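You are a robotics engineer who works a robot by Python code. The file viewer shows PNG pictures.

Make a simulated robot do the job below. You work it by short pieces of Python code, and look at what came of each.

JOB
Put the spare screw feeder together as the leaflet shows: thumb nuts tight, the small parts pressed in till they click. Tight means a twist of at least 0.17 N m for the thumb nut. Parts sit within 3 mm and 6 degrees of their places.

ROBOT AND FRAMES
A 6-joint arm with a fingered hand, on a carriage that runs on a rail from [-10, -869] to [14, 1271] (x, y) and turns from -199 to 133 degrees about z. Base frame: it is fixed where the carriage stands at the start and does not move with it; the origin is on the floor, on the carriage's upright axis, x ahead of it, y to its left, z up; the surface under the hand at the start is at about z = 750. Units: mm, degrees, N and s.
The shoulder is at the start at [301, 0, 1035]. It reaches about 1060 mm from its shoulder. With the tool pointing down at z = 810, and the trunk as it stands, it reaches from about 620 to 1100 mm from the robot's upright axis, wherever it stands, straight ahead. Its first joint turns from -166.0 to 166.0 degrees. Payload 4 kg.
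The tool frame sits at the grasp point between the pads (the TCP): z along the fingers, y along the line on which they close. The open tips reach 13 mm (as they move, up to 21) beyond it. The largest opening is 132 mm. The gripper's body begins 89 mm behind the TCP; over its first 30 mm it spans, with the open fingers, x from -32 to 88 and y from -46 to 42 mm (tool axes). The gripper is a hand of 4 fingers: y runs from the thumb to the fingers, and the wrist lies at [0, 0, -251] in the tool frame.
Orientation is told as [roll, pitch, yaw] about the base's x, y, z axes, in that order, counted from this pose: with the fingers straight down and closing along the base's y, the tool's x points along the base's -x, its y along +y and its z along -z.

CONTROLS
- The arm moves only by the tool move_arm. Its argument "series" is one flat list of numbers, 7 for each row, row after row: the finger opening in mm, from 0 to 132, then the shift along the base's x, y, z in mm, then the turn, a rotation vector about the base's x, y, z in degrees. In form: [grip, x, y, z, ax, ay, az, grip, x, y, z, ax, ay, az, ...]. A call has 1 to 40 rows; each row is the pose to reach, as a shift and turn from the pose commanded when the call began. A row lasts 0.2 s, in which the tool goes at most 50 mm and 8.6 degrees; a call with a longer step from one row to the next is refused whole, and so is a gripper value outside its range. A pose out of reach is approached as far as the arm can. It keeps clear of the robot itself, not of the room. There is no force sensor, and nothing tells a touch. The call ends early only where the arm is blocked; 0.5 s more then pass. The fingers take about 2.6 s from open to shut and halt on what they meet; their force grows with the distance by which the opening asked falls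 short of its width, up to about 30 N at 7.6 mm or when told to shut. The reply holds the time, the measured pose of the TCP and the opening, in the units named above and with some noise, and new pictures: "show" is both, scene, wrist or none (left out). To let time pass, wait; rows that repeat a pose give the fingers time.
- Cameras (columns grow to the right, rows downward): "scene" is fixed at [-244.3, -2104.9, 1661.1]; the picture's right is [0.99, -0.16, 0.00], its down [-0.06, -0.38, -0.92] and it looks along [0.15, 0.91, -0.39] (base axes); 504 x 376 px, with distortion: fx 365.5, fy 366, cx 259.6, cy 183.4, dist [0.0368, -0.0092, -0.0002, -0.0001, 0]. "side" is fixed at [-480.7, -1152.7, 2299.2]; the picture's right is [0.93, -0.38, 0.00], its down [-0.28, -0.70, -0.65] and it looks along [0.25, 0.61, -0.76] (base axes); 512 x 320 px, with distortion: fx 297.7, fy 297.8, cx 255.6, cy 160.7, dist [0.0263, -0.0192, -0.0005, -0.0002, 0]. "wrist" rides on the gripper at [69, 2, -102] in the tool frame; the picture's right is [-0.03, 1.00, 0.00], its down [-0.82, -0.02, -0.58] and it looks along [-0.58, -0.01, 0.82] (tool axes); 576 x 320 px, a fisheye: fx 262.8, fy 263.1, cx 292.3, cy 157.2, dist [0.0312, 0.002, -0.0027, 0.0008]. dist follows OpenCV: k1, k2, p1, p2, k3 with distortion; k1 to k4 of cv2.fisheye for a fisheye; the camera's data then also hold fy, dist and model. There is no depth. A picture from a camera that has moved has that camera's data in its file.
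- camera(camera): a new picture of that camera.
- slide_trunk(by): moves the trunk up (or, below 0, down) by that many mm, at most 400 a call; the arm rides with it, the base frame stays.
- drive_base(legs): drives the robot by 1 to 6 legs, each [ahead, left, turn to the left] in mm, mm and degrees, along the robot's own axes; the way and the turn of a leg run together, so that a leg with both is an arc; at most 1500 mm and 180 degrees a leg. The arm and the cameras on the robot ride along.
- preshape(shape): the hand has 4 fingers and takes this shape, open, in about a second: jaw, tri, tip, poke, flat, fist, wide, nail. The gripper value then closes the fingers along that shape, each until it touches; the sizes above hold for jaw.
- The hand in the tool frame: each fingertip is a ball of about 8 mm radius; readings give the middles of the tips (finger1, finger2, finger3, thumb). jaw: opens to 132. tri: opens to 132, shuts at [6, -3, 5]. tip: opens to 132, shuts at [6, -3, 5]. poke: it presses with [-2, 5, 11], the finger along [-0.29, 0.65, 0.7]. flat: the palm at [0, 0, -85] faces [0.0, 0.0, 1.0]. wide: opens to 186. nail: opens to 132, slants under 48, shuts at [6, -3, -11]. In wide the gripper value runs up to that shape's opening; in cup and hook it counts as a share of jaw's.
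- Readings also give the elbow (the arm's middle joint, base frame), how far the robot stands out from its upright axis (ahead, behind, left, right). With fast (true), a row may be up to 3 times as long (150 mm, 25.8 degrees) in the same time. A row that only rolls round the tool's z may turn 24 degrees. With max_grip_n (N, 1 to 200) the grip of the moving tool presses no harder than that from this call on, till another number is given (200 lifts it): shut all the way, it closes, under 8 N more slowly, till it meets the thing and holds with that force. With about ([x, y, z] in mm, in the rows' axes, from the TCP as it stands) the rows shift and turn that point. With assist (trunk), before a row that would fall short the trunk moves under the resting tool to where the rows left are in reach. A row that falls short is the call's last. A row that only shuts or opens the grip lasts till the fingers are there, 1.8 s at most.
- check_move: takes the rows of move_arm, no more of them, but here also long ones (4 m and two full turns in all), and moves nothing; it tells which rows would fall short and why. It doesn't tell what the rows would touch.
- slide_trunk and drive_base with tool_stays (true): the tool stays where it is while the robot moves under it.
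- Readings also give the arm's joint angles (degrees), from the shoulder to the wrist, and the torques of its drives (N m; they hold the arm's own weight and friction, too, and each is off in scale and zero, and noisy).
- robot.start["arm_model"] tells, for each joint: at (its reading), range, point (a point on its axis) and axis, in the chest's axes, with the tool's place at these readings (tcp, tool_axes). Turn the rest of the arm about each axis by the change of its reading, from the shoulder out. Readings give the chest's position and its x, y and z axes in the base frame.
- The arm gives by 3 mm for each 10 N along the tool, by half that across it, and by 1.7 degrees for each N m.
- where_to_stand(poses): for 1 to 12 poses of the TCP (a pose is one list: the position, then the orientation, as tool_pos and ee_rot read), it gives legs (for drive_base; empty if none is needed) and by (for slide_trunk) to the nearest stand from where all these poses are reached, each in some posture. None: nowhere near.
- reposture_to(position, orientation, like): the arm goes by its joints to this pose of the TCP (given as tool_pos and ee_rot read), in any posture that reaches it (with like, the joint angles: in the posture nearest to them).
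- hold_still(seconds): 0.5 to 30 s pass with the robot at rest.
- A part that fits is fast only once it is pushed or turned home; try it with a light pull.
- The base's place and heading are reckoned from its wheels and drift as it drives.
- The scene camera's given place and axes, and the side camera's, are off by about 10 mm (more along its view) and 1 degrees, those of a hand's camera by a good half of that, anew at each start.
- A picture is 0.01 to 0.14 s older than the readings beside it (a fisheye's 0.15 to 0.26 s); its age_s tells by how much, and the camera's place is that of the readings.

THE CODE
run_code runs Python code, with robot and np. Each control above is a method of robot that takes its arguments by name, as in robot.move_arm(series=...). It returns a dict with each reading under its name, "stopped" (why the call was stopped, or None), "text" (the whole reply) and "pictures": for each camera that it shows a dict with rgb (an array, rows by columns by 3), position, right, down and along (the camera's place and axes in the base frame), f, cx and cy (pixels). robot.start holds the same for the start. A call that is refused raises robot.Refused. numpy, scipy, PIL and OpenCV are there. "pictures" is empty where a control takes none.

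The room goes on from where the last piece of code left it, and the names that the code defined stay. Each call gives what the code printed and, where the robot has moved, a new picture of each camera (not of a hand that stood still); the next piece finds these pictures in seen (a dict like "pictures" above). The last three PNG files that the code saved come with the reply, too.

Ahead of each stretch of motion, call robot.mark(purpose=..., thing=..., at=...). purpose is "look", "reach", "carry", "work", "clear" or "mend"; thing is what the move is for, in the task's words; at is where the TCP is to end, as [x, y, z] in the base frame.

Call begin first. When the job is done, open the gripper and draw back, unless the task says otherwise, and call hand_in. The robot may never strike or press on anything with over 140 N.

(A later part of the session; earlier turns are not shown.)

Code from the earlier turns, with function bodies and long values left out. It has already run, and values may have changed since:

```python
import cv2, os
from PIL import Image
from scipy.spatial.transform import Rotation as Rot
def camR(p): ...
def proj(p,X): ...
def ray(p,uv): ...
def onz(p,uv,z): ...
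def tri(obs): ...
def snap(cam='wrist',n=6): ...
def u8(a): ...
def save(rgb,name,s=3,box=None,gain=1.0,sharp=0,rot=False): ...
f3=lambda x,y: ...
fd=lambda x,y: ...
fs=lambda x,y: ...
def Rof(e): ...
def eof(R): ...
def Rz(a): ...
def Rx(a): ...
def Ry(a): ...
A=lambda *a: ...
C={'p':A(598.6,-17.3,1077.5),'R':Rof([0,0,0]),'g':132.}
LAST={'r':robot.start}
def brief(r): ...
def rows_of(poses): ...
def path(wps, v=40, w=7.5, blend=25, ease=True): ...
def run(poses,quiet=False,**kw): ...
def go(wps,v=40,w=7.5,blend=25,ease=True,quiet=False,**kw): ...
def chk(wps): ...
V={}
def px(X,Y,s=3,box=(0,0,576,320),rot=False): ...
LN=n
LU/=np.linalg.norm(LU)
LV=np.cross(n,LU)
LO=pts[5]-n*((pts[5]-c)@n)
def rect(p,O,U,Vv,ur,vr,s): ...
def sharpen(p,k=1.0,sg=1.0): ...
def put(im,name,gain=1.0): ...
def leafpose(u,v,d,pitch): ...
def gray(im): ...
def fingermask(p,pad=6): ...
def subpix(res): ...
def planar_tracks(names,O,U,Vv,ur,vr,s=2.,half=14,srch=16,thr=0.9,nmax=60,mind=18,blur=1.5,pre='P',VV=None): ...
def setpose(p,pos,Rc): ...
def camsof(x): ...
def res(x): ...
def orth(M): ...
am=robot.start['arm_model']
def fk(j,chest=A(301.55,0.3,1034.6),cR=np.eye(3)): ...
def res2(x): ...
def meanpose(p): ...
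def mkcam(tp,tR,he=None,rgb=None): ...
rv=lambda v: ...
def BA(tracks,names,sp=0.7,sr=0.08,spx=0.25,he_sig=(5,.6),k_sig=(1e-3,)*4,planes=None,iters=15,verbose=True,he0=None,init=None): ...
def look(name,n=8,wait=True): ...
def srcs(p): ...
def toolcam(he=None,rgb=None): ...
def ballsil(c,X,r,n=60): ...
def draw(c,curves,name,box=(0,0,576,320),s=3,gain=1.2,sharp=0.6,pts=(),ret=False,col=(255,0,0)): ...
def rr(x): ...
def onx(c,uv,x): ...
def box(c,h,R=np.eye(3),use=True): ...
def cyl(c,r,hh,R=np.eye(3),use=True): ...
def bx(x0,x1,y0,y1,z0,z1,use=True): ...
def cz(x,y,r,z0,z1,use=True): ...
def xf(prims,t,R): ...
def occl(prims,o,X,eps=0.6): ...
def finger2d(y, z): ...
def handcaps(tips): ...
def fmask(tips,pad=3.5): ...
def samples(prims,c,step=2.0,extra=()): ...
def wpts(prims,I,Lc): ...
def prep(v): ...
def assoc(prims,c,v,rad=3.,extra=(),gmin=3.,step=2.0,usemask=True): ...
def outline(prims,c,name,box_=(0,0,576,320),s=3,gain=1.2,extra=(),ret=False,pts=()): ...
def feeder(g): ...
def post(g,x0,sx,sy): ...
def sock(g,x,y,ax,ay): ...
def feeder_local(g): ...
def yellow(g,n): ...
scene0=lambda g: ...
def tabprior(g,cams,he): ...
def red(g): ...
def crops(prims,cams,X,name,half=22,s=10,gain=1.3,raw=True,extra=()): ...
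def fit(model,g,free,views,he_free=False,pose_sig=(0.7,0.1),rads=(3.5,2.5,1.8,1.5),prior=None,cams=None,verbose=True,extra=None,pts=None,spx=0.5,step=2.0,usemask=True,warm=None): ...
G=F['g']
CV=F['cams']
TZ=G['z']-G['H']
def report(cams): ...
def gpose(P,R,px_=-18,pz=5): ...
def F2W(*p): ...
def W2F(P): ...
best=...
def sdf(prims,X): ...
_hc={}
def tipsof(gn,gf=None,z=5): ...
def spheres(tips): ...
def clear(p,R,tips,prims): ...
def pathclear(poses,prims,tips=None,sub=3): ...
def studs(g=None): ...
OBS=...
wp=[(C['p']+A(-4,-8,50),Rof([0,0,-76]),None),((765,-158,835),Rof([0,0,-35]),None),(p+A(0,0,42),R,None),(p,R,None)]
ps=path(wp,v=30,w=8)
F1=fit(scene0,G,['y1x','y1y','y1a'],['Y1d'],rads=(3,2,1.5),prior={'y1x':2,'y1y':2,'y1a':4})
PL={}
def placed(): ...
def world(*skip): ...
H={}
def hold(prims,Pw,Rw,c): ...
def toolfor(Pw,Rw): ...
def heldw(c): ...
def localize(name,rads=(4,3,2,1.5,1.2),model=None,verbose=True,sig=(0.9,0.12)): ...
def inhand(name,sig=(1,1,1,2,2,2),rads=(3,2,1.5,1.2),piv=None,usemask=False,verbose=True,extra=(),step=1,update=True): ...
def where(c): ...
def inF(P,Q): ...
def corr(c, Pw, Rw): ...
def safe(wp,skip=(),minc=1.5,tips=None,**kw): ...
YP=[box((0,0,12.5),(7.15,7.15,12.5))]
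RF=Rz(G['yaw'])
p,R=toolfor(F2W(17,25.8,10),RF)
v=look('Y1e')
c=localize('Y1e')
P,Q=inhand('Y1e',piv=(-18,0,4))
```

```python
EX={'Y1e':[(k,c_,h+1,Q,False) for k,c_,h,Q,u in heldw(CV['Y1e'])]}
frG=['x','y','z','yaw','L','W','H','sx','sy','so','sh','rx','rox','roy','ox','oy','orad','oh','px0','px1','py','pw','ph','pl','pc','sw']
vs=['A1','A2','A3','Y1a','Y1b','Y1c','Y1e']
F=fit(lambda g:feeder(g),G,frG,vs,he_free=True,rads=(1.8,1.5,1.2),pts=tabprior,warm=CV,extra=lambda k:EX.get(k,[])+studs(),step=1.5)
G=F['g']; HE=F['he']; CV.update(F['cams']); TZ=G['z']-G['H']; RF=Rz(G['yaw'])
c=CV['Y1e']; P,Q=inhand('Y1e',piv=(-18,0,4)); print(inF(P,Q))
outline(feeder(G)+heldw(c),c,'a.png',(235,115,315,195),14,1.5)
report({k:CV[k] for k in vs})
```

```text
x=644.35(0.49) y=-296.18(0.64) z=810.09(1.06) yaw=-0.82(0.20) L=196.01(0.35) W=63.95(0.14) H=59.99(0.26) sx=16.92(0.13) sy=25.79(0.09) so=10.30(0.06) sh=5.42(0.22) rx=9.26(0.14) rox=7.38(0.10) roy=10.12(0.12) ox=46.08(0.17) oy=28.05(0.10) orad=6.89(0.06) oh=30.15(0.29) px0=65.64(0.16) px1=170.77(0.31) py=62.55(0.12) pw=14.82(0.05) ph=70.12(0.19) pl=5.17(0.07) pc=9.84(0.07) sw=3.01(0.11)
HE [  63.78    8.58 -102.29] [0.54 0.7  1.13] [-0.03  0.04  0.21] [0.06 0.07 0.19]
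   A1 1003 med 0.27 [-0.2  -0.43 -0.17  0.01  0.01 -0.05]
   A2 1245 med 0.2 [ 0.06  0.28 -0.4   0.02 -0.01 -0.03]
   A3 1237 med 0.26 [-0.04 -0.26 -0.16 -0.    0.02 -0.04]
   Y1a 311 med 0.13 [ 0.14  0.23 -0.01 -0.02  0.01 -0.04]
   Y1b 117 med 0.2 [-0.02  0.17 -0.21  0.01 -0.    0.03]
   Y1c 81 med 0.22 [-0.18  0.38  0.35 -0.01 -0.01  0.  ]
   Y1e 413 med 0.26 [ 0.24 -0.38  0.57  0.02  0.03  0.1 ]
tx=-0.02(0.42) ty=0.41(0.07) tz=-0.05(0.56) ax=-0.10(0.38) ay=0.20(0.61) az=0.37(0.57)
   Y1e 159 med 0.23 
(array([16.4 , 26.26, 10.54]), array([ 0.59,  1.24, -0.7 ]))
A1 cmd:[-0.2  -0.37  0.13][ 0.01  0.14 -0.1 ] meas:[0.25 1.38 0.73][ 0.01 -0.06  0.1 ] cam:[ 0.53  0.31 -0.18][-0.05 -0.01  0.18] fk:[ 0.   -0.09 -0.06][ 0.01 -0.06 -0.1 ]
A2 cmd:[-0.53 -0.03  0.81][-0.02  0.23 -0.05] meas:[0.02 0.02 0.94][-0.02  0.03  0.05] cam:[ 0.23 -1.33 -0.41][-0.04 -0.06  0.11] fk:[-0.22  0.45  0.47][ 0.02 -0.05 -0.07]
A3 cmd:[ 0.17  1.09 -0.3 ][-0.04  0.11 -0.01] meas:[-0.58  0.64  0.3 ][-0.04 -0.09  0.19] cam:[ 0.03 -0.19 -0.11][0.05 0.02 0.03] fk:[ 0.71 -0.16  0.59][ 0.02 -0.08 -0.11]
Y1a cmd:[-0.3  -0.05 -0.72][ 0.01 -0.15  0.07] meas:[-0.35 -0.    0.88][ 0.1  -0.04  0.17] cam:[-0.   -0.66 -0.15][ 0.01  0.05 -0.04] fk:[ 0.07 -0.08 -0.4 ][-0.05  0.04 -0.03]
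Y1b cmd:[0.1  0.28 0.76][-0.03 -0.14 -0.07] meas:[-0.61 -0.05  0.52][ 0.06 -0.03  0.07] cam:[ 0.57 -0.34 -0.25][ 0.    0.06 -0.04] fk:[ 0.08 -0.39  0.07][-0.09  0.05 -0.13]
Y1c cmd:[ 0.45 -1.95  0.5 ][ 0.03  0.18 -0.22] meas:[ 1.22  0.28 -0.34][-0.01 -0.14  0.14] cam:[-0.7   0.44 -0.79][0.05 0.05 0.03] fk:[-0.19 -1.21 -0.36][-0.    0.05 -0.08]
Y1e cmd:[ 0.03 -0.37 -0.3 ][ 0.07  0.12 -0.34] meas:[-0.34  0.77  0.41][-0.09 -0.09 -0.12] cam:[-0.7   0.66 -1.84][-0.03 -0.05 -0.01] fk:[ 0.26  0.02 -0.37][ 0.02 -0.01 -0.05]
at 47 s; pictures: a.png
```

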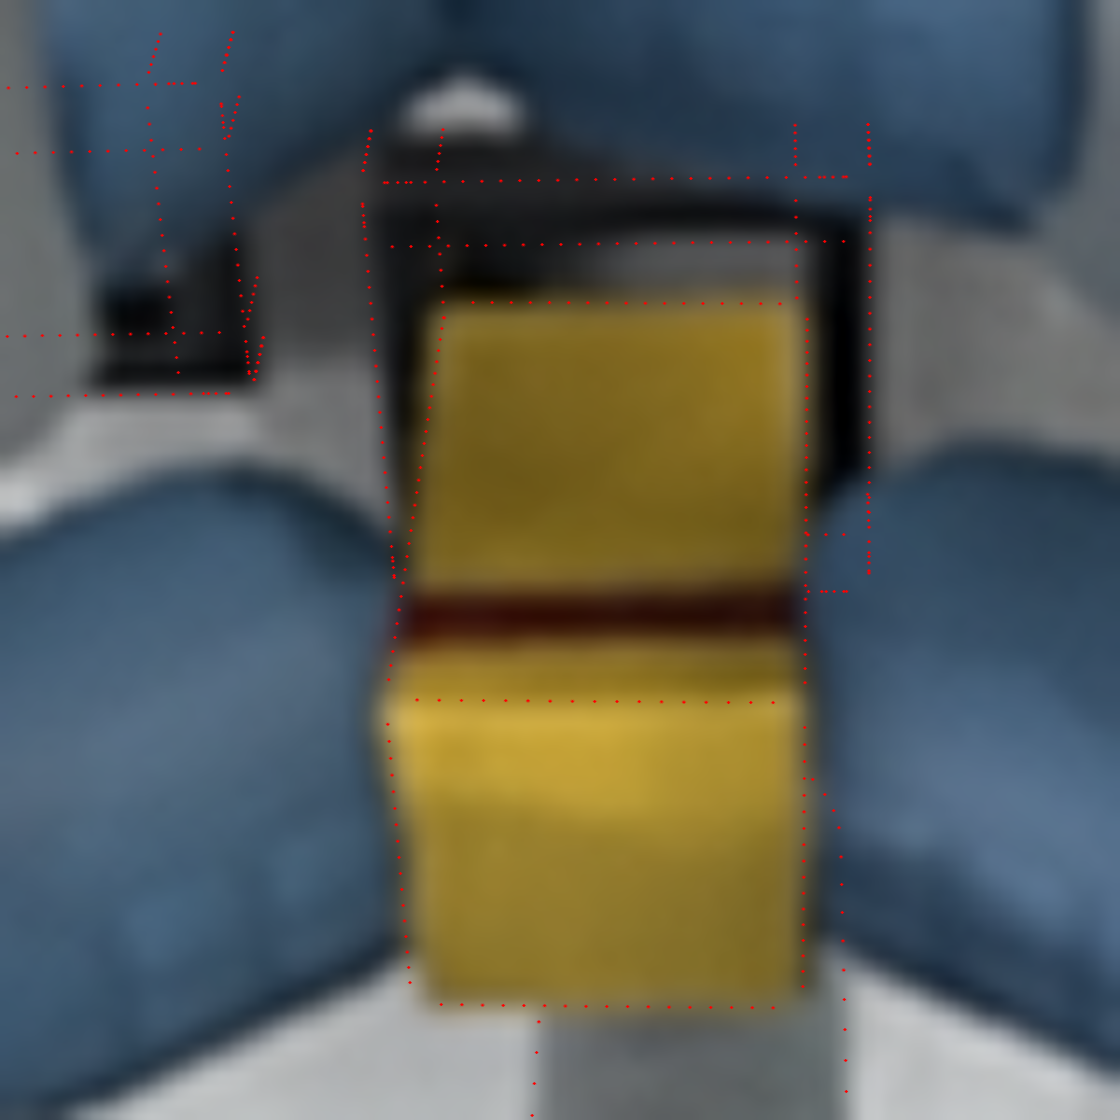

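```python
Qt=RF@Ry(0.6)@Rx(0.3)
p1,R1=corr(c,F2W(16.85,25.8,7.5),Qt); p2,_=corr(c,F2W(16.85,25.8,2.5),Qt)
robot.mark(purpose='carry',thing='first yellow part',at=list(p2))
r=run([(p1,R1,C['g']),((p1+p2)/2,R1,C['g']),(p2,R1,C['g'])])
v=look('Y1f'); c=localize('Y1f'); P,Q=inhand('Y1f',piv=(-18,0,4),update=False); print(inF(P,Q),v['tips'],v['tq'],V['Y1e']['tq'])
outline(feeder(G)+heldw(c),c,'a.png',(235,115,315,195),10,1.5); save(v['rgb'],'b.png',10,(235,115,315,195),1.6,.6)
```

```text
t 48.2 pos [643.2, -269.7, 835.8] rot [-0.2, -0.9, 0.7] grip 16.0 stop None | cmd [ 642.9 -271.6  834.4] [-0.4 -0.8  0.6]
Y1f tool-cmd [0.5  0.84 0.57] [ 0.19 -0.02  0.17] tool-mean [ 0.05 -0.53  0.39] [0.   0.01 0.07]
tx=-0.30(0.43) ty=-0.16(0.08) tz=-0.13(0.59) ax=-0.17(0.42) ay=-0.87(0.56) az=-0.13(0.65)
   Y1f 159 med 0.28 
(array([17.92, 26.23,  2.9 ]), array([ 0.76, -0.17, -0.03])) [[18.1, 2.4, -1.5], [-17.7, 11.9, 2.7], [-18.3, -12.8, 2.9], [17.3, -6.8, 1.0]] [0.0, -13.68, 0.13, -1.57, 0.02, 0.32, -0.03] [0.28, -14.34, 0.22, -2.43, -0.04, 0.11, 0.01]
at 50 s; pictures: scene, wrist, side, a.png, b.png
```

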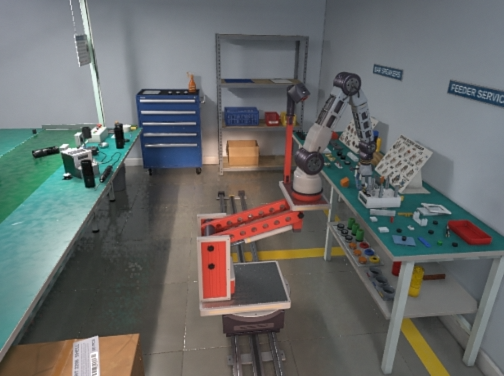

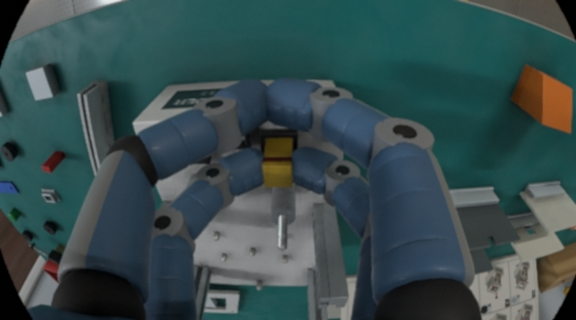

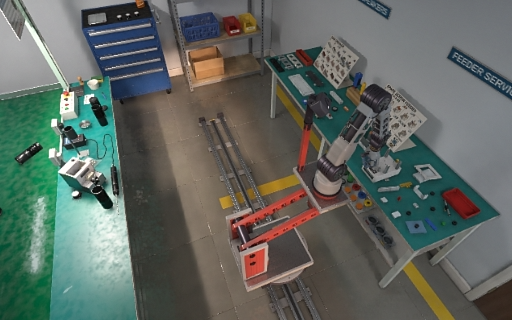

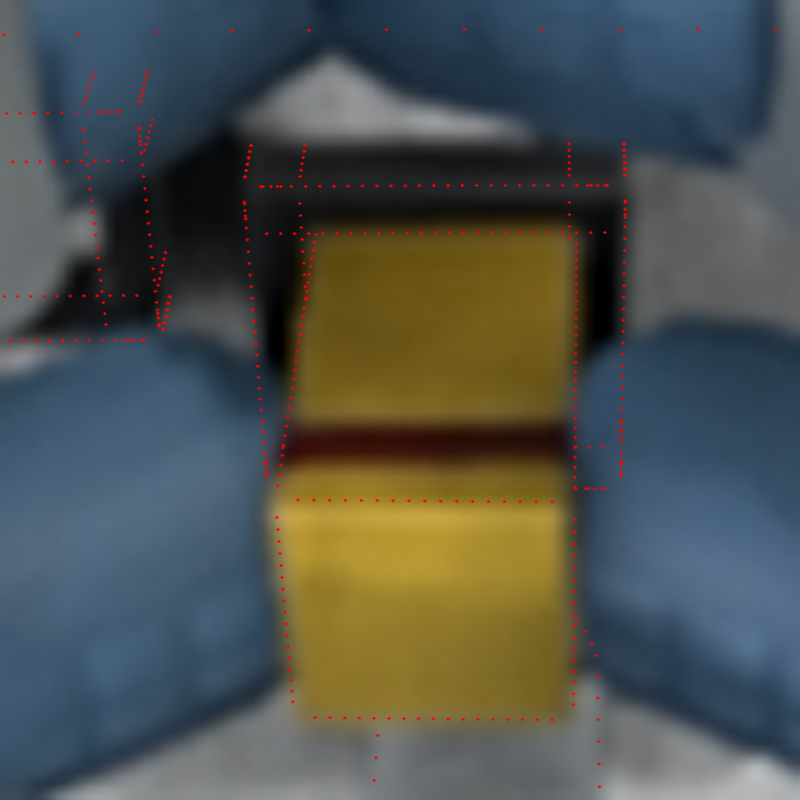

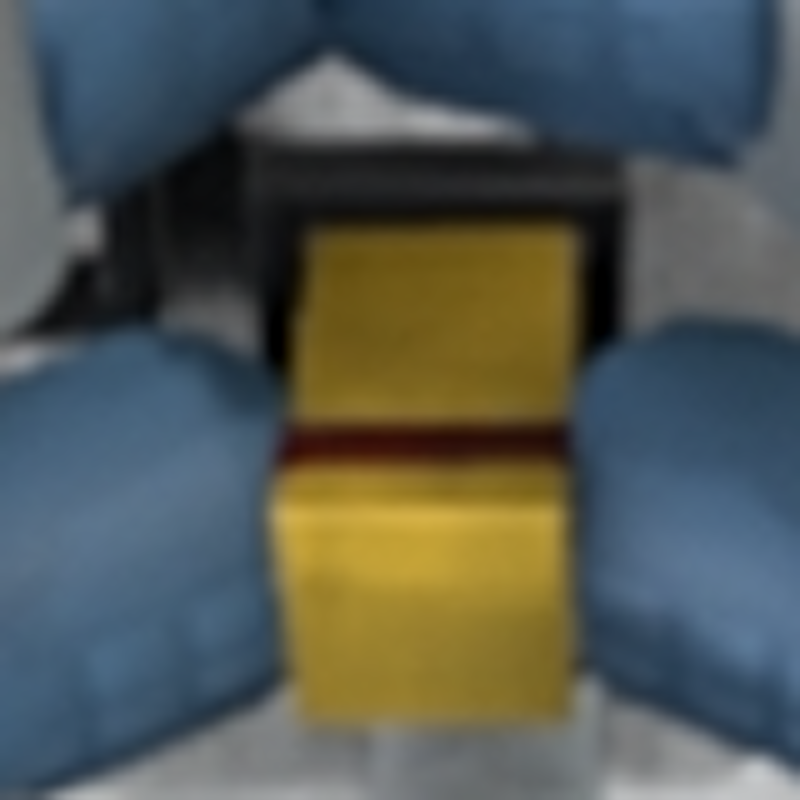

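```python
def jac(j):
    pts=[A(p) for p in am['point']]; axs=[A(a) for a in am['axis']]; tcp=A(am['tcp'])
    for i in range(7):
        if not axs[i].any(): continue
        Q=rv(axs[i]/np.linalg.norm(axs[i])*(j[i]-am['at'][i])); c0=pts[i].copy()
        for k in range(i+1,7): pts[k]=c0+Q@(pts[k]-c0); axs[k]=Q@axs[k]
        tcp=c0+Q@(tcp-c0)
    return np.array([np.concatenate([np.cross(axs[i],tcp-pts[i])/1000,axs[i]]) for i in range(7)])
def force(tq,tq0,j,at=(0,0,0)):
    J=jac(j); Jf=J[:,:3]+np.cross(J[:,3:],A(at)/1000); w=1/A(.3,.5,1e3,.3,.08,.08,.05)
    return np.linalg.lstsq(Jf*w[:,None],-(A(tq)-A(tq0))*w,rcond=None)[0]   # force on the hand
def steps(dp,n,tq0,at=(18,0,-5),**kw):
    p0=C['p'].copy()
    for i in range(1,n+1):
        r=run([(p0+A(dp)*i/n,C['R'],C['g'])],quiet=True,**kw)
        print('  cmd',C['p'],'meas-cmd',A(r['tool_pos'])-C['p'],'F',force(r['joint torques'],tq0,r['joint angles'],at),'g',r['grip_width'])
    return r
print(force(v['tq'],V['Y1e']['tq'],v['j'],(18,0,-20)))
robot.mark(purpose='work',thing='first yellow part',at=list(C['p']+A(0,0,-8.5)))
r=run([(C['p']+A(-.4,-.3,-z),C['R'],C['g']) for z in(2.5,5,7,8.5)])
v=look('Y1g'); c=localize('Y1g',sig=(2,.3)); P,Q=inhand('Y1g',sig=(1,1,3,2,2,2),piv=(-18,0,4),update=False); print(inF(P,Q),v['tips'],v['tq'],force(v['tq'],V['Y1e']['tq'],v['j'],(18,0,-20)))
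outline(feeder(G)+xf(YP,P,Q),c,'a.png',(235,115,315,195),10,1.5)
```

```text
[ 0.83 -0.69  1.7 ]
t 51.6 pos [642.6, -271.0, 829.5] rot [-0.1, -1.3, 0.7] grip 16.6 stop None | cmd [ 642.5 -271.9  825.9] [-0.4 -0.8  0.6]
Y1g tool-cmd [1.13 0.55 4.09] [ 0.23 -0.39  0.31] tool-mean [ 0.22 -0.18  0.99] [-0.02 -0.01  0.17]
tx=0.60(0.60) ty=0.03(0.11) tz=0.59(0.87) ax=-0.18(0.79) ay=-0.37(1.79) az=0.36(1.03)
   Y1g 83 med 0.17 
(array([17.25, 25.87, -2.71]), array([ 0.81, -0.04, -0.38])) [[18.1, 2.4, -1.5], [-18.2, 11.5, 2.3], [-17.9, -10.9, 1.4], [17.3, -6.8, 1.0]] [0.83, -10.82, 0.05, 0.07, -0.11, 0.88, 0.02] [1.79 1.68 7.67]
at 54 s; pictures: scene, wrist, side, a.png
```

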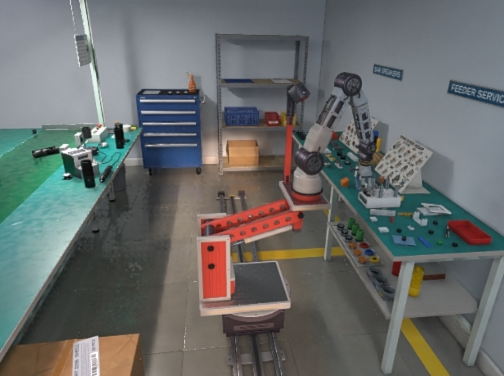

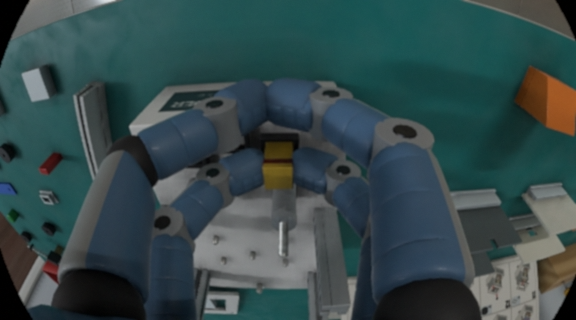

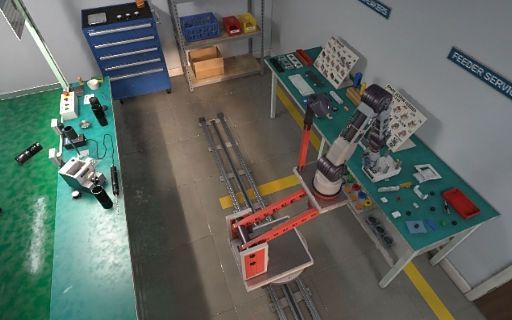

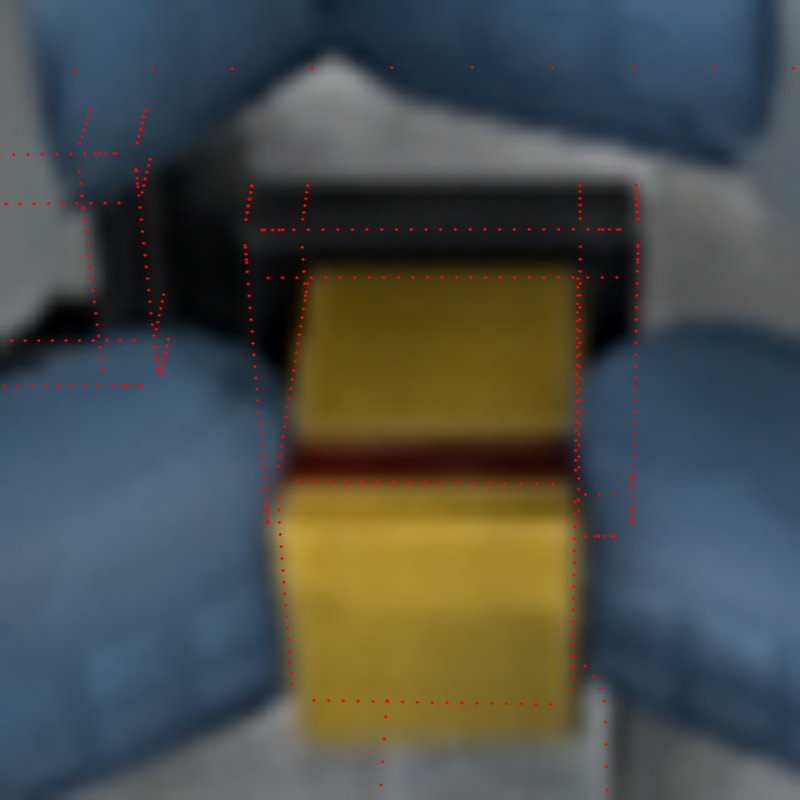

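```python
c=CV['Y1e']; P0,Q0=where(c)
f=fit(lambda g:xf(YP+[bx(-7.2,7.2,-7.2,7.2,g['b0'],g['b1'])],P0,Q0),dict(b0=18.5,b1=21.7),['b0','b1'],['Y1e'],cams=CV,step=1,usemask=False,rads=(1.5,1.2))
YP=[YP[0],bx(-7.2,7.2,-7.2,7.2,f['g']['b0'],f['g']['b1'])]; H['prims']=YP
P,Q=inhand('Y1g',sig=(1,1,3,2,2,2),piv=(-18,0,4),update=False,extra=feeder(G)); H0=dict(H); H['t']=H['t']+A(0,0,-1.8)
P,Q=inhand('Y1g',sig=(1,1,3,2,2,2),piv=(-18,0,4),update=False,extra=feeder(G),rads=(2,1.5,1.2)); print(inF(P,Q)); H.update(H0)
r=run([(C['p']+A(0,0,z),C['R'],C['g']) for z in(4,7,8.5)])
v=look('Y1h'); c=localize('Y1h',sig=(2,.3)); P,Q=inhand('Y1h',sig=(1,1,3,2,2,2),piv=(-18,0,4),update=False,extra=feeder(G)); print(inF(P,Q),v['tips'],v['tq'],force(v['tq'],V['Y1e']['tq'],v['j'],(18,0,-20)))
outline(feeder(G)+xf(YP,P,Q),c,'a.png',(235,115,315,195),10,1.5)
```

```text
b0=18.87(0.23) b1=21.65(0.23)
   Y1e 166 med 0.22 
tx=0.52(0.56) ty=0.03(0.09) tz=0.59(0.80) ax=-0.16(0.79) ay=-0.57(1.71) az=0.28(0.88)
   Y1g 112 med 0.21 
tx=-0.29(0.54) ty=-0.02(0.11) tz=0.47(0.67) ax=0.31(0.70) ay=-0.09(1.16) az=-0.17(0.95)
   Y1g 144 med 0.27 
(array([18.01, 25.71, -0.78]), array([0.3 , 0.23, 0.14]))
t 56.9 pos [642.6, -270.8, 833.9] rot [-0.1, -1.0, 0.7] grip 16.0 stop None | cmd [ 642.5 -271.9  834.4] [-0.4 -0.8  0.6]
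Y1h tool-cmd [ 0.21  0.41 -1.13] [ 0.28 -0.03  0.24] tool-mean [-0.14 -0.31  0.13] [0.07 0.02 0.18]
tx=-0.07(0.48) ty=0.00(0.06) tz=-0.06(0.62) ax=0.10(0.39) ay=-0.85(1.11) az=-0.52(0.55)
   Y1h 198 med 0.17 
(array([17.  , 25.62,  1.12]), array([ 0.57, -0.15,  0.42])) [[18.1, 2.4, -1.5], [-18.2, 11.6, 2.9], [-17.9, -10.9, 1.4], [17.3, -6.8, 1.0]] [0.38, -14.37, 0.11, -2.0, -0.08, 0.35, 0.0] [ 0.86  0.47 -0.66]
at 59 s; pictures: scene, wrist, side, a.png
```

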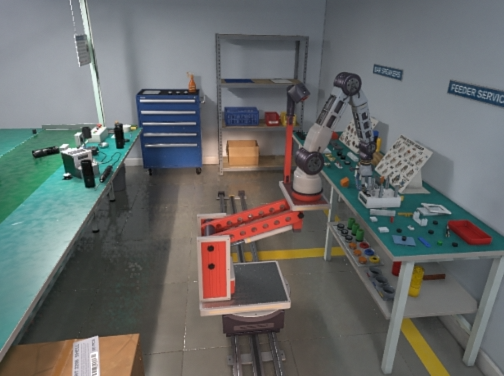

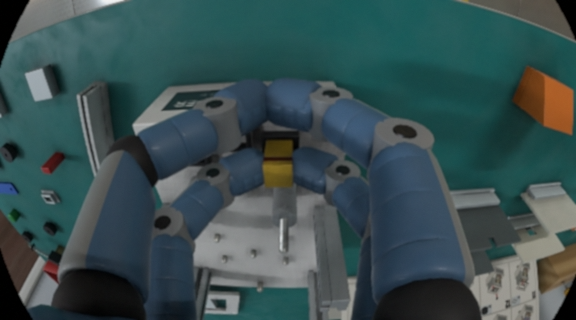

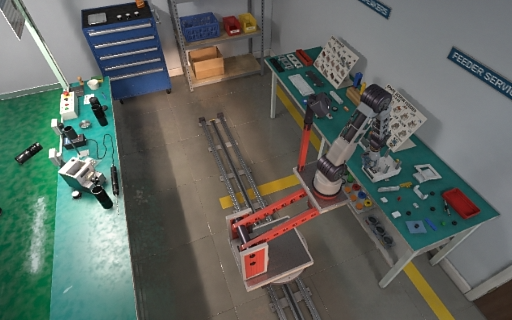

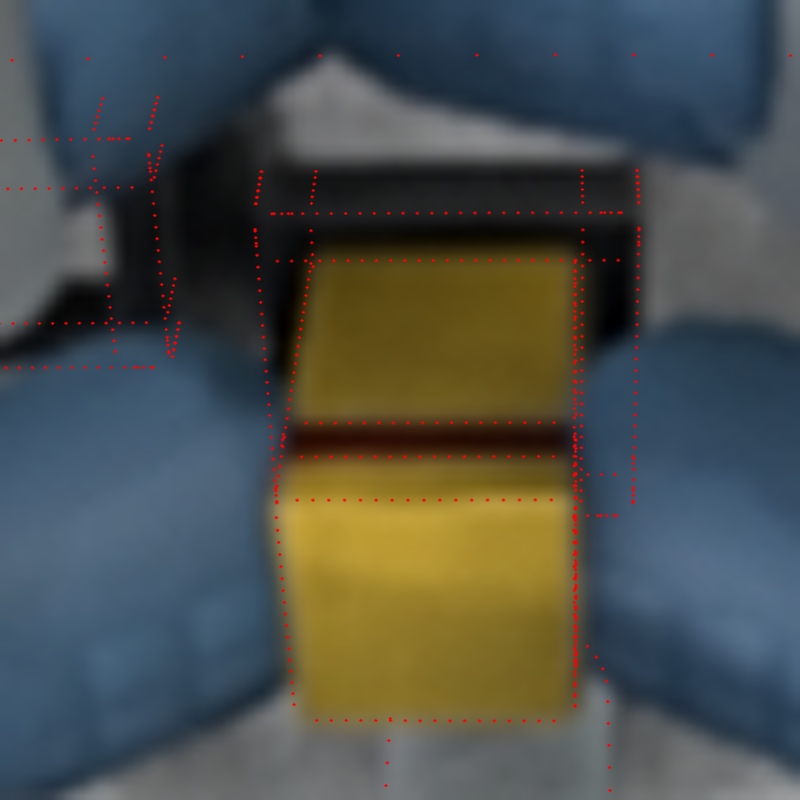

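```python
r=run([(C['p']+A(0,0,z),C['R'],C['g']) for z in(1.5,3)])
v=look('Y1i'); c=localize('Y1i',sig=(2,.3)); P,Q=inhand('Y1i',sig=(1,1,3,2,2,2),piv=(-18,0,4),update=False,extra=feeder(G)); print(inF(P,Q),v['tips'],v['tq'],force(v['tq'],V['Y1e']['tq'],v['j'],(18,0,-20)))
save(np.hstack([V[k]['rgb'][115:195,250:310] for k in('Y1f','Y1g','Y1h','Y1i')]),'a.png',7,None,1.6,.6)
```

```text
t 62.1 pos [642.8, -271.4, 837.6] rot [-0.2, -1.0, 0.7] grip 16.0 stop None | cmd [ 642.5 -271.9  837.4] [-0.4 -0.8  0.6]
Y1i tool-cmd [0.28 0.37 0.56] [0.19 0.12 0.23] tool-mean [-0.24 -0.21  0.67] [0.04 0.15 0.16]
tx=-0.10(0.44) ty=-0.02(0.06) tz=-0.11(0.61) ax=0.19(0.34) ay=0.71(0.51) az=-0.51(0.50)
   Y1i 221 med 0.19 
(array([16.55, 25.48,  5.79]), array([0.35, 1.55, 0.39])) [[18.1, 2.4, -1.5], [-18.2, 11.6, 2.9], [-17.9, -10.9, 1.4], [17.3, -6.8, 1.0]] [0.14, -14.4, 0.1, -2.32, -0.04, 0.09, 0.01] [ 0.   -0.22  0.17]
at 64 s; pictures: scene, wrist, side, a.png
```

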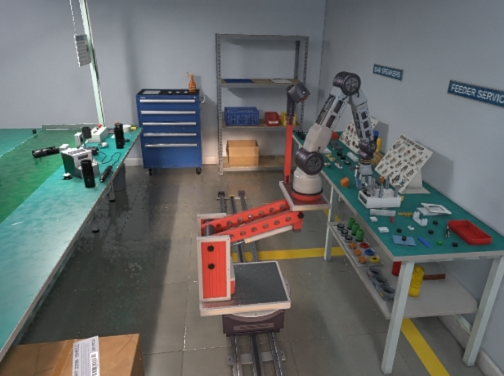

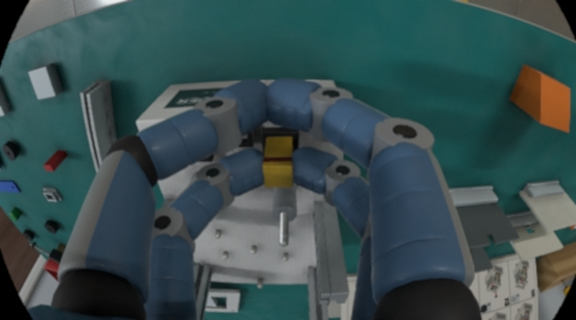

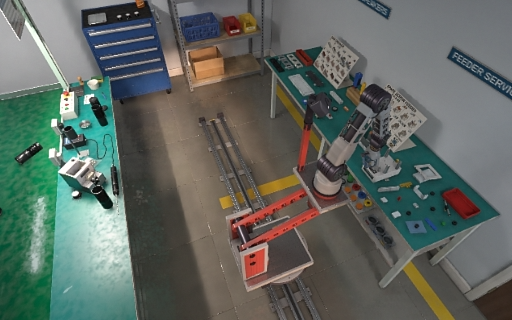

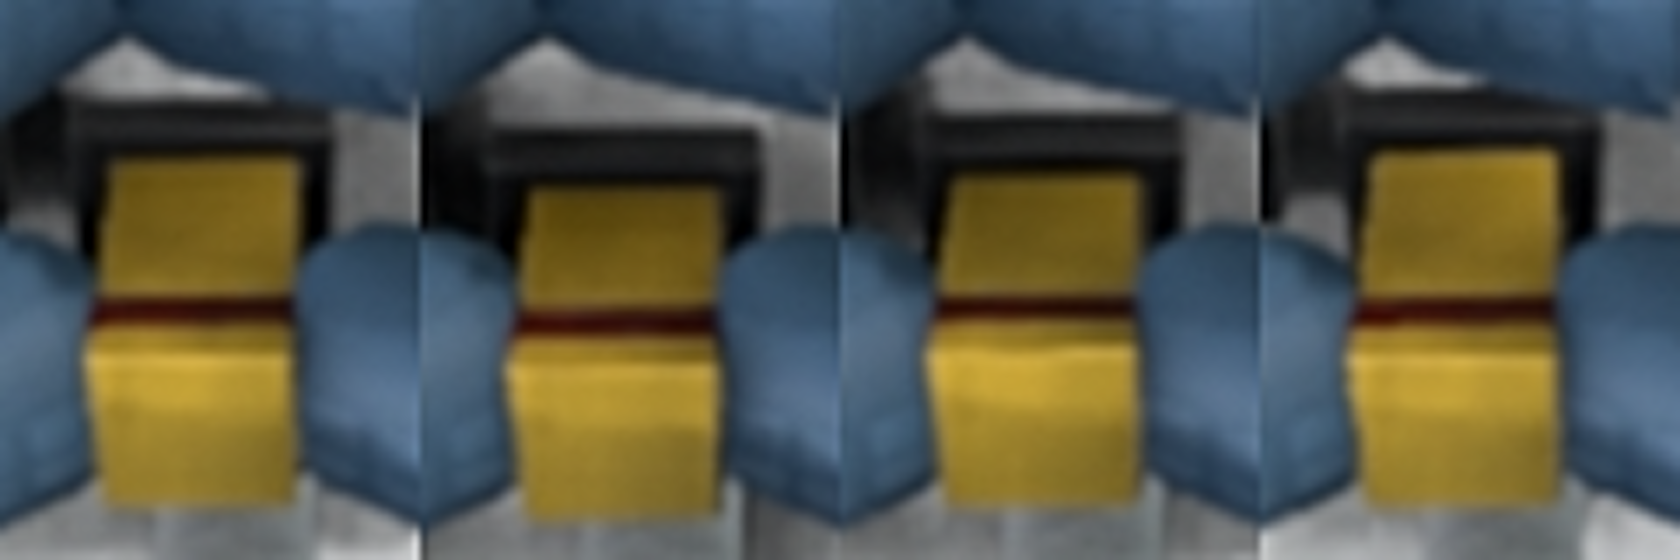

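```python
tq0=v['tq']; ZS=C['p'][2]-5.6   # command at which the part just reaches the floor
p0=C['p'].copy()
robot.mark(purpose='work',thing='first yellow part',at=list(p0+A(0,0,-19)))
r=run([(p0+A(0,0,3),C['R'],C['g'])]+[(p0+A(0.2,0.1,-z),C['R'],C['g']) for z in(0,3,6,9,12)],quiet=True)
print(A(r['tool_pos'])-C['p'],force(r['joint torques'],tq0,r['joint angles'],(18,0,-20)))
r=steps((0,0,-7),2,tq0,(18,0,-20))
v=look('Y1j'); c=localize('Y1j',sig=(2,.3)); print(v['tips'],v['tq'],force(v['tq'],tq0,v['j'],(18,0,-20)))
save(np.hstack([V[k]['rgb'][115:205,240:320] for k in('Y1f','Y1g','Y1j')]),'a.png',7,None,1.6,.6)
```

```text
[0.42 1.22 3.25] [ 0.99  0.99 10.74]
  cmd [ 642.68 -271.82  821.85] meas-cmd [0.92 1.22 6.65] F [ 1.51  1.24 13.93] g 16.7
  cmd [ 642.68 -271.82  818.35] meas-cmd [0.92 2.82 7.05] F [ 0.78  1.35 20.99] g 17.4
Y1j tool-cmd [1.12 0.77 7.87] [-0.11 -1.34  0.27] tool-mean [ 0.03 -0.66  1.63] [-0.14 -0.26  0.13]
[[18.1, 2.4, -1.5], [-17.7, 11.2, 0.3], [-17.7, -11.3, 0.8], [17.3, -6.8, 1.0]] [0.8, -6.15, 0.2, 1.8, -0.06, 1.11, 0.0] [ 1.25  1.73 19.89]
at 70 s; pictures: scene, wrist, side, a.png
```

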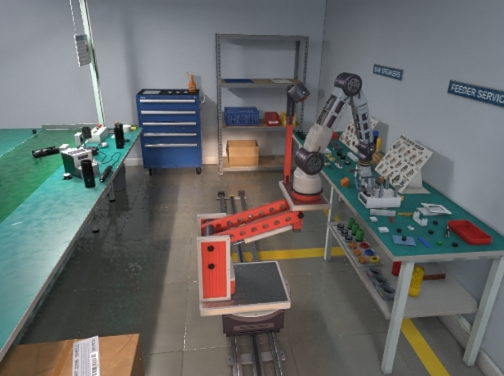

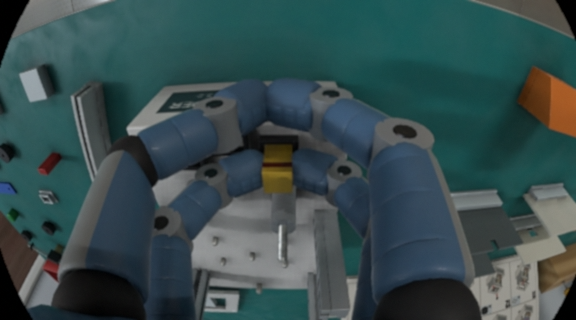

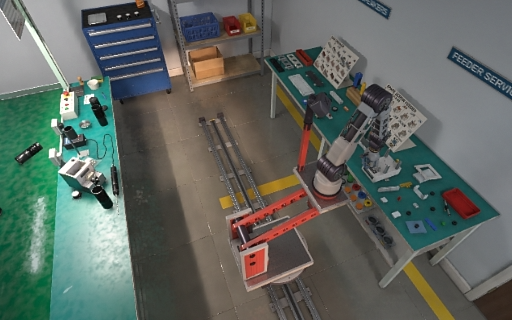

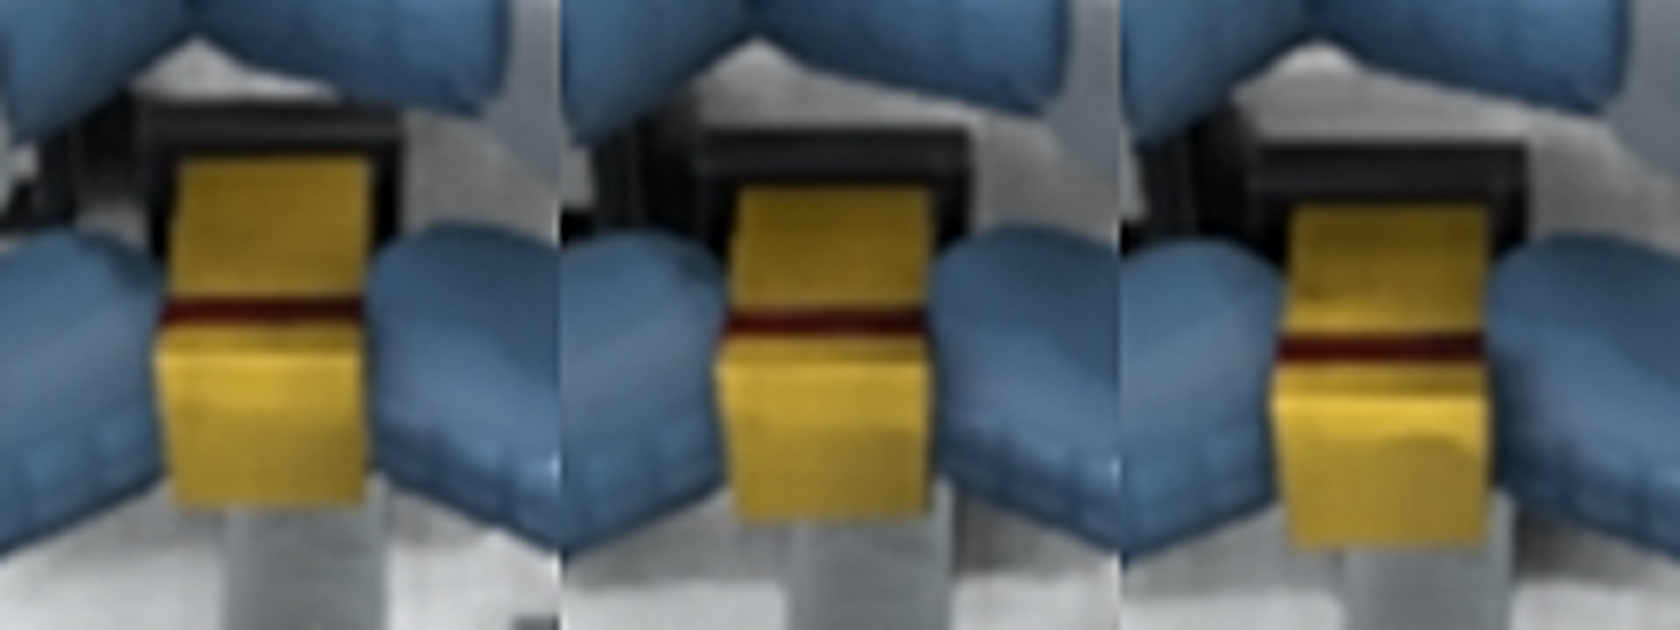

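```python
p0=C['p'].copy()
r=run([(A(p0[0],p0[1],z),C['R'],C['g']) for z in(ZS-7,ZS-2,ZS+1)],quiet=True); print(A(r['tool_pos'])-C['p'],force(r['joint torques'],tq0,r['joint angles'],(18,0,-20)))
r=steps((0,0,4),2,tq0,(18,0,-20))
v=look('Y1k'); c=localize('Y1k',sig=(2,.3)); print(v['tips'],v['tq'],force(v['tq'],tq0,v['j'],(18,0,-20)))
save(np.hstack([V[k]['rgb'][115:205,240:320] for k in('Y1h','Y1i','Y1k')]),'a.png',7,None,1.6,.6)
```

```text
[ 0.62  0.72 -0.15] [ 1.28  0.03 -0.29]
  cmd [ 642.68 -271.82  834.75] meas-cmd [-0.98  0.52  0.85] F [0.59 0.12 0.64] g 16.5
  cmd [ 642.68 -271.82  836.75] meas-cmd [-1.18  0.92  0.75] F [ 0.27 -0.16 -0.56] g 16.5
Y1k tool-cmd [-0.65  0.52  0.76] [-0.04  0.05  0.21] tool-mean [ 0.02 -0.1   0.39] [-0.01  0.11  0.13]
[[18.1, 2.4, -1.5], [-18.1, 11.6, 1.6], [-18.1, -10.3, 1.9], [17.3, -6.8, 1.0]] [0.08, -14.43, 0.2, -2.49, -0.05, 0.08, 0.0] [-0.04 -0.08 -0.31]
at 77 s; pictures: scene, wrist, side, a.png
```

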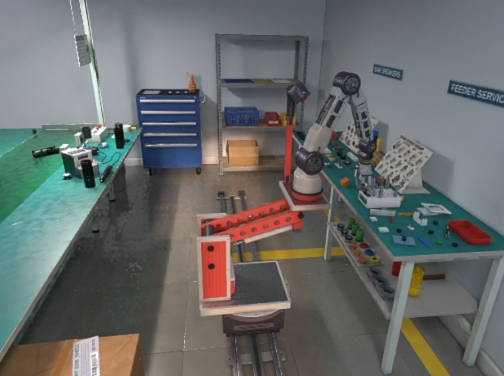

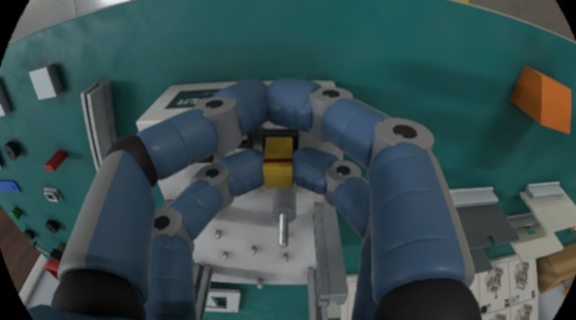

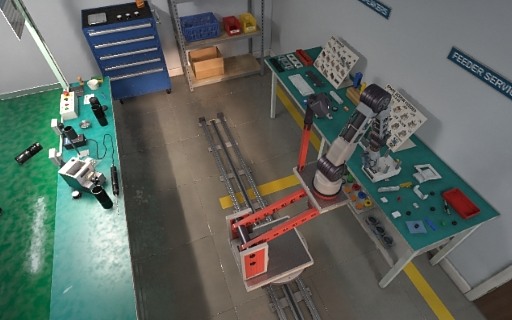

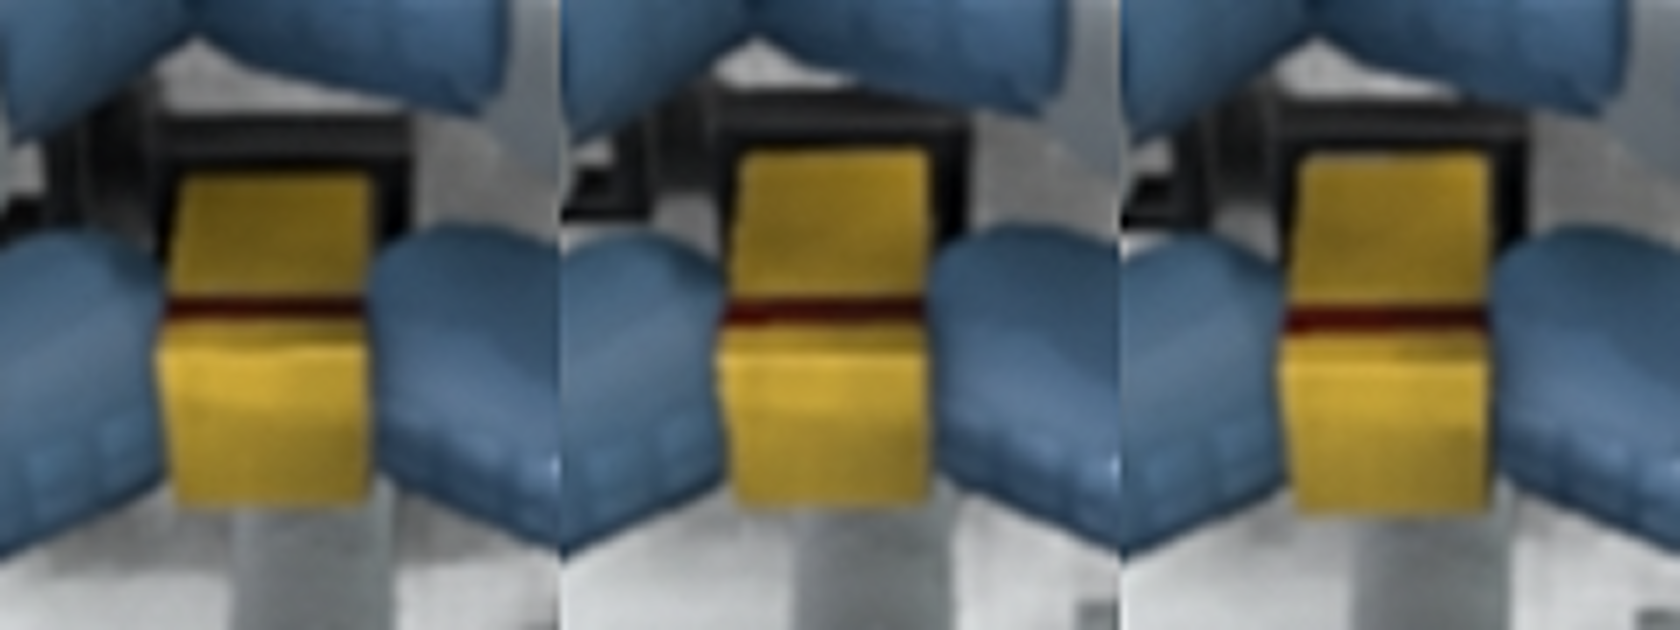

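```python
robot.mark(purpose='mend',thing='first yellow part',at=list(C['p']+A(0,0,16)))
r=go([(C['p']+A(0,0,16),None,None)],v=10)
v=look('Y1l'); c=localize('Y1l'); P,Q=inhand('Y1l',sig=(1,1,1.5,2,3,2),piv=(-18,0,4)); print(inF(P,Q),v['tq'])
# front-face views of the seated part
row=[]
for k in('Y1f','Y1g','Y1h','Y1j','Y1k'):
    row.append(rect(sharpen(CV[k]),F2W(9.75,25.8,0),RF@A(0,-1,0),A(0,0,1),(-13,13),(-6,36),12))
im=u8(np.hstack(row)*1.6).copy()
for z in(0,5.4,18.87,21.65,25): cv2.line(im,(0,int((36-z)*12)),(im.shape[1],int((36-z)*12)),(255,0,255),1)
Image.fromarray(im).save('a.png')
```

```text
t 77.9 pos [642.7, -271.1, 851.5] rot [-0.4, -0.9, 0.7] grip 16.5 stop None | cmd [ 642.7 -271.8  852.8] [-0.4 -0.8  0.6]
Y1l tool-cmd [ 0.39  0.58 -0.03] [-0.03  0.02  0.15] tool-mean [ 0.21 -0.01  0.11] [0.02 0.09 0.06]
tx=-0.87(0.43) ty=-0.09(0.08) tz=-0.09(0.59) ax=0.24(0.58) ay=0.27(0.58) az=0.10(0.86)
   Y1l 163 med 0.18 
(array([17.81, 25.62, 20.64]), array([ 0.09,  0.99, -0.3 ])) [0.15, -13.94, 0.16, -2.77, -0.03, 0.1, -0.01]
at 80 s; pictures: scene, wrist, side, a.png
```

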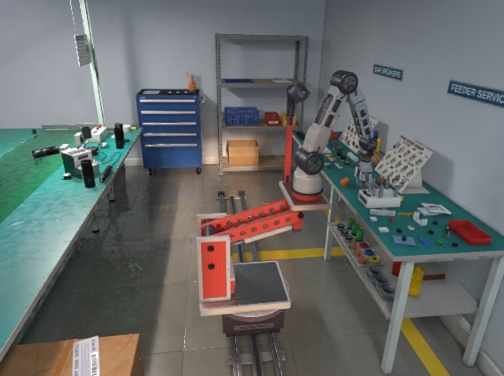

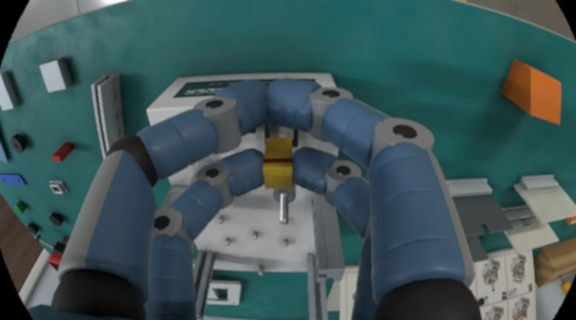

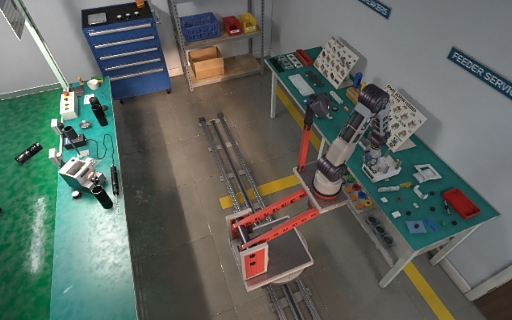

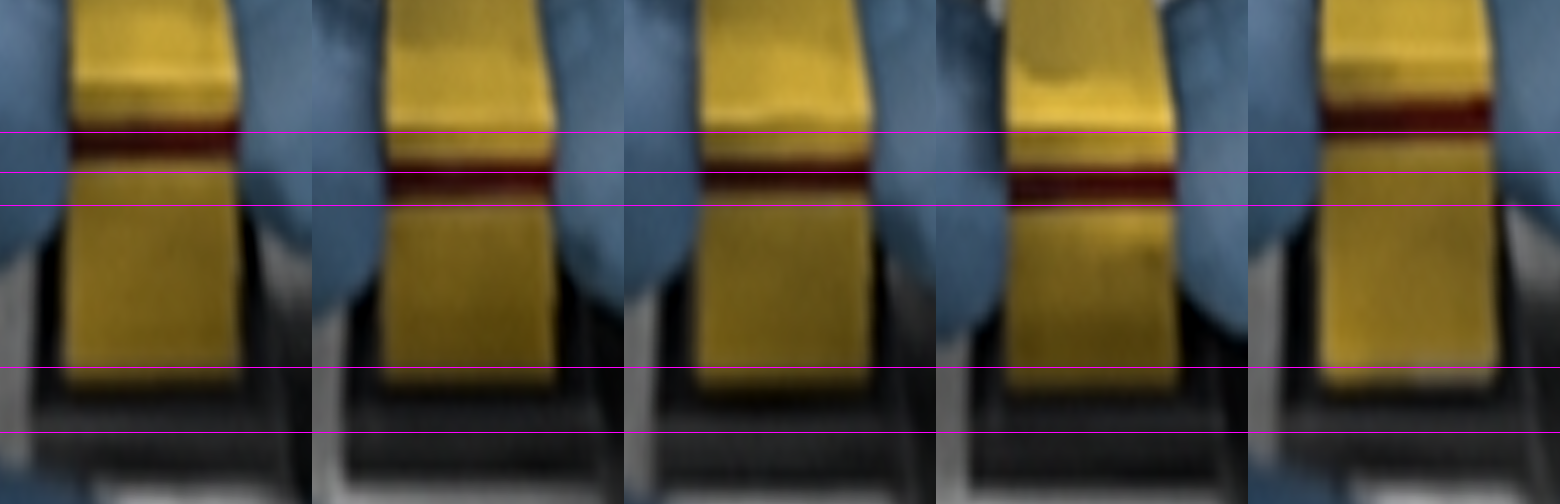

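```python
tq0=v['tq']
p1,R1=corr(c,F2W(16.9,25.8,0),RF); print(p1,eof(R1))
robot.mark(purpose='work',thing='first yellow part',at=list(p1-A(0,0,10)))
r=run([(p1+A(0,0,z),R1,C['g']) for z in(17,12,8,5,2.5,0,-3,-6,-9,-11)],quiet=True); tq0=V['Y1k']['tq']
print(A(r['tool_pos'])-C['p'],force(r['joint torques'],tq0,r['joint angles'],(18,0,-20)))
v=look('Y1m'); c=localize('Y1m',sig=(2,.3)); print(force(v['tq'],tq0,v['j'],(18,0,-20)))
r=run([(p1+A(0,0,z),R1,C['g']) for z in(-6,-2,0,1.5)],quiet=True)
v=look('Y1n'); c=localize('Y1n',sig=(2,.3)); print(force(v['tq'],tq0,v['j'],(18,0,-20)),v['tq'])
r=run([(p1+A(0,0,3),R1,C['g'])],quiet=True)
v=look('Y1o'); c=localize('Y1o',sig=(2,.3)); print(force(v['tq'],tq0,v['j'],(18,0,-20)),v['tq'])
def faces(ks,O,zs,name='a.png',w=13,zr=(-6,36)):
    row=[rect(sharpen(CV[k]),O,RF@A(0,-1,0),A(0,0,1),(-w,w),zr,12) for k in ks]
    im=u8(np.hstack(row)*1.6).copy()
    for z in zs: cv2.line(im,(0,int((zr[1]-z)*12)),(im.shape[1],int((zr[1]-z)*12)),(255,0,255),1)
    Image.fromarray(im).save(name)
faces(['Y1j','Y1m','Y1n','Y1o'],F2W(9.75,25.8,0),(5.4,18.87,21.65))
```

```text
[ 641.4  -271.69  831.77] [-0.48 -1.82  0.89]
[ 3.6  -0.01  7.03] [ 8.73  1.3  11.18]
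Y1m tool-cmd [3.76 0.68 5.68] [-0.13 -1.27  0.43] tool-mean [ 0.14 -0.25  0.06] [-0.13 -0.37  0.19]
[ 8.55 -0.32 12.55]
Y1n tool-cmd [-0.07  0.43 -0.25] [-0.07  0.09  0.41] tool-mean [-0.49 -0.23  0.02] [0.02 0.19 0.15]
[-0.12  0.12  1.01] [0.15, -14.24, 0.22, -2.21, -0.05, 0.06, 0.01]
Y1o tool-cmd [-0.39 -0.57 -0.66] [-0.06  0.02  0.41] tool-mean [-0.43  0.05  0.05] [0.04 0.11 0.18]
[-0.17  0.07  1.07] [0.12, -14.13, 0.27, -2.32, -0.05, 0.06, 0.01]
at 92 s; pictures: scene, wrist, side, a.png
```

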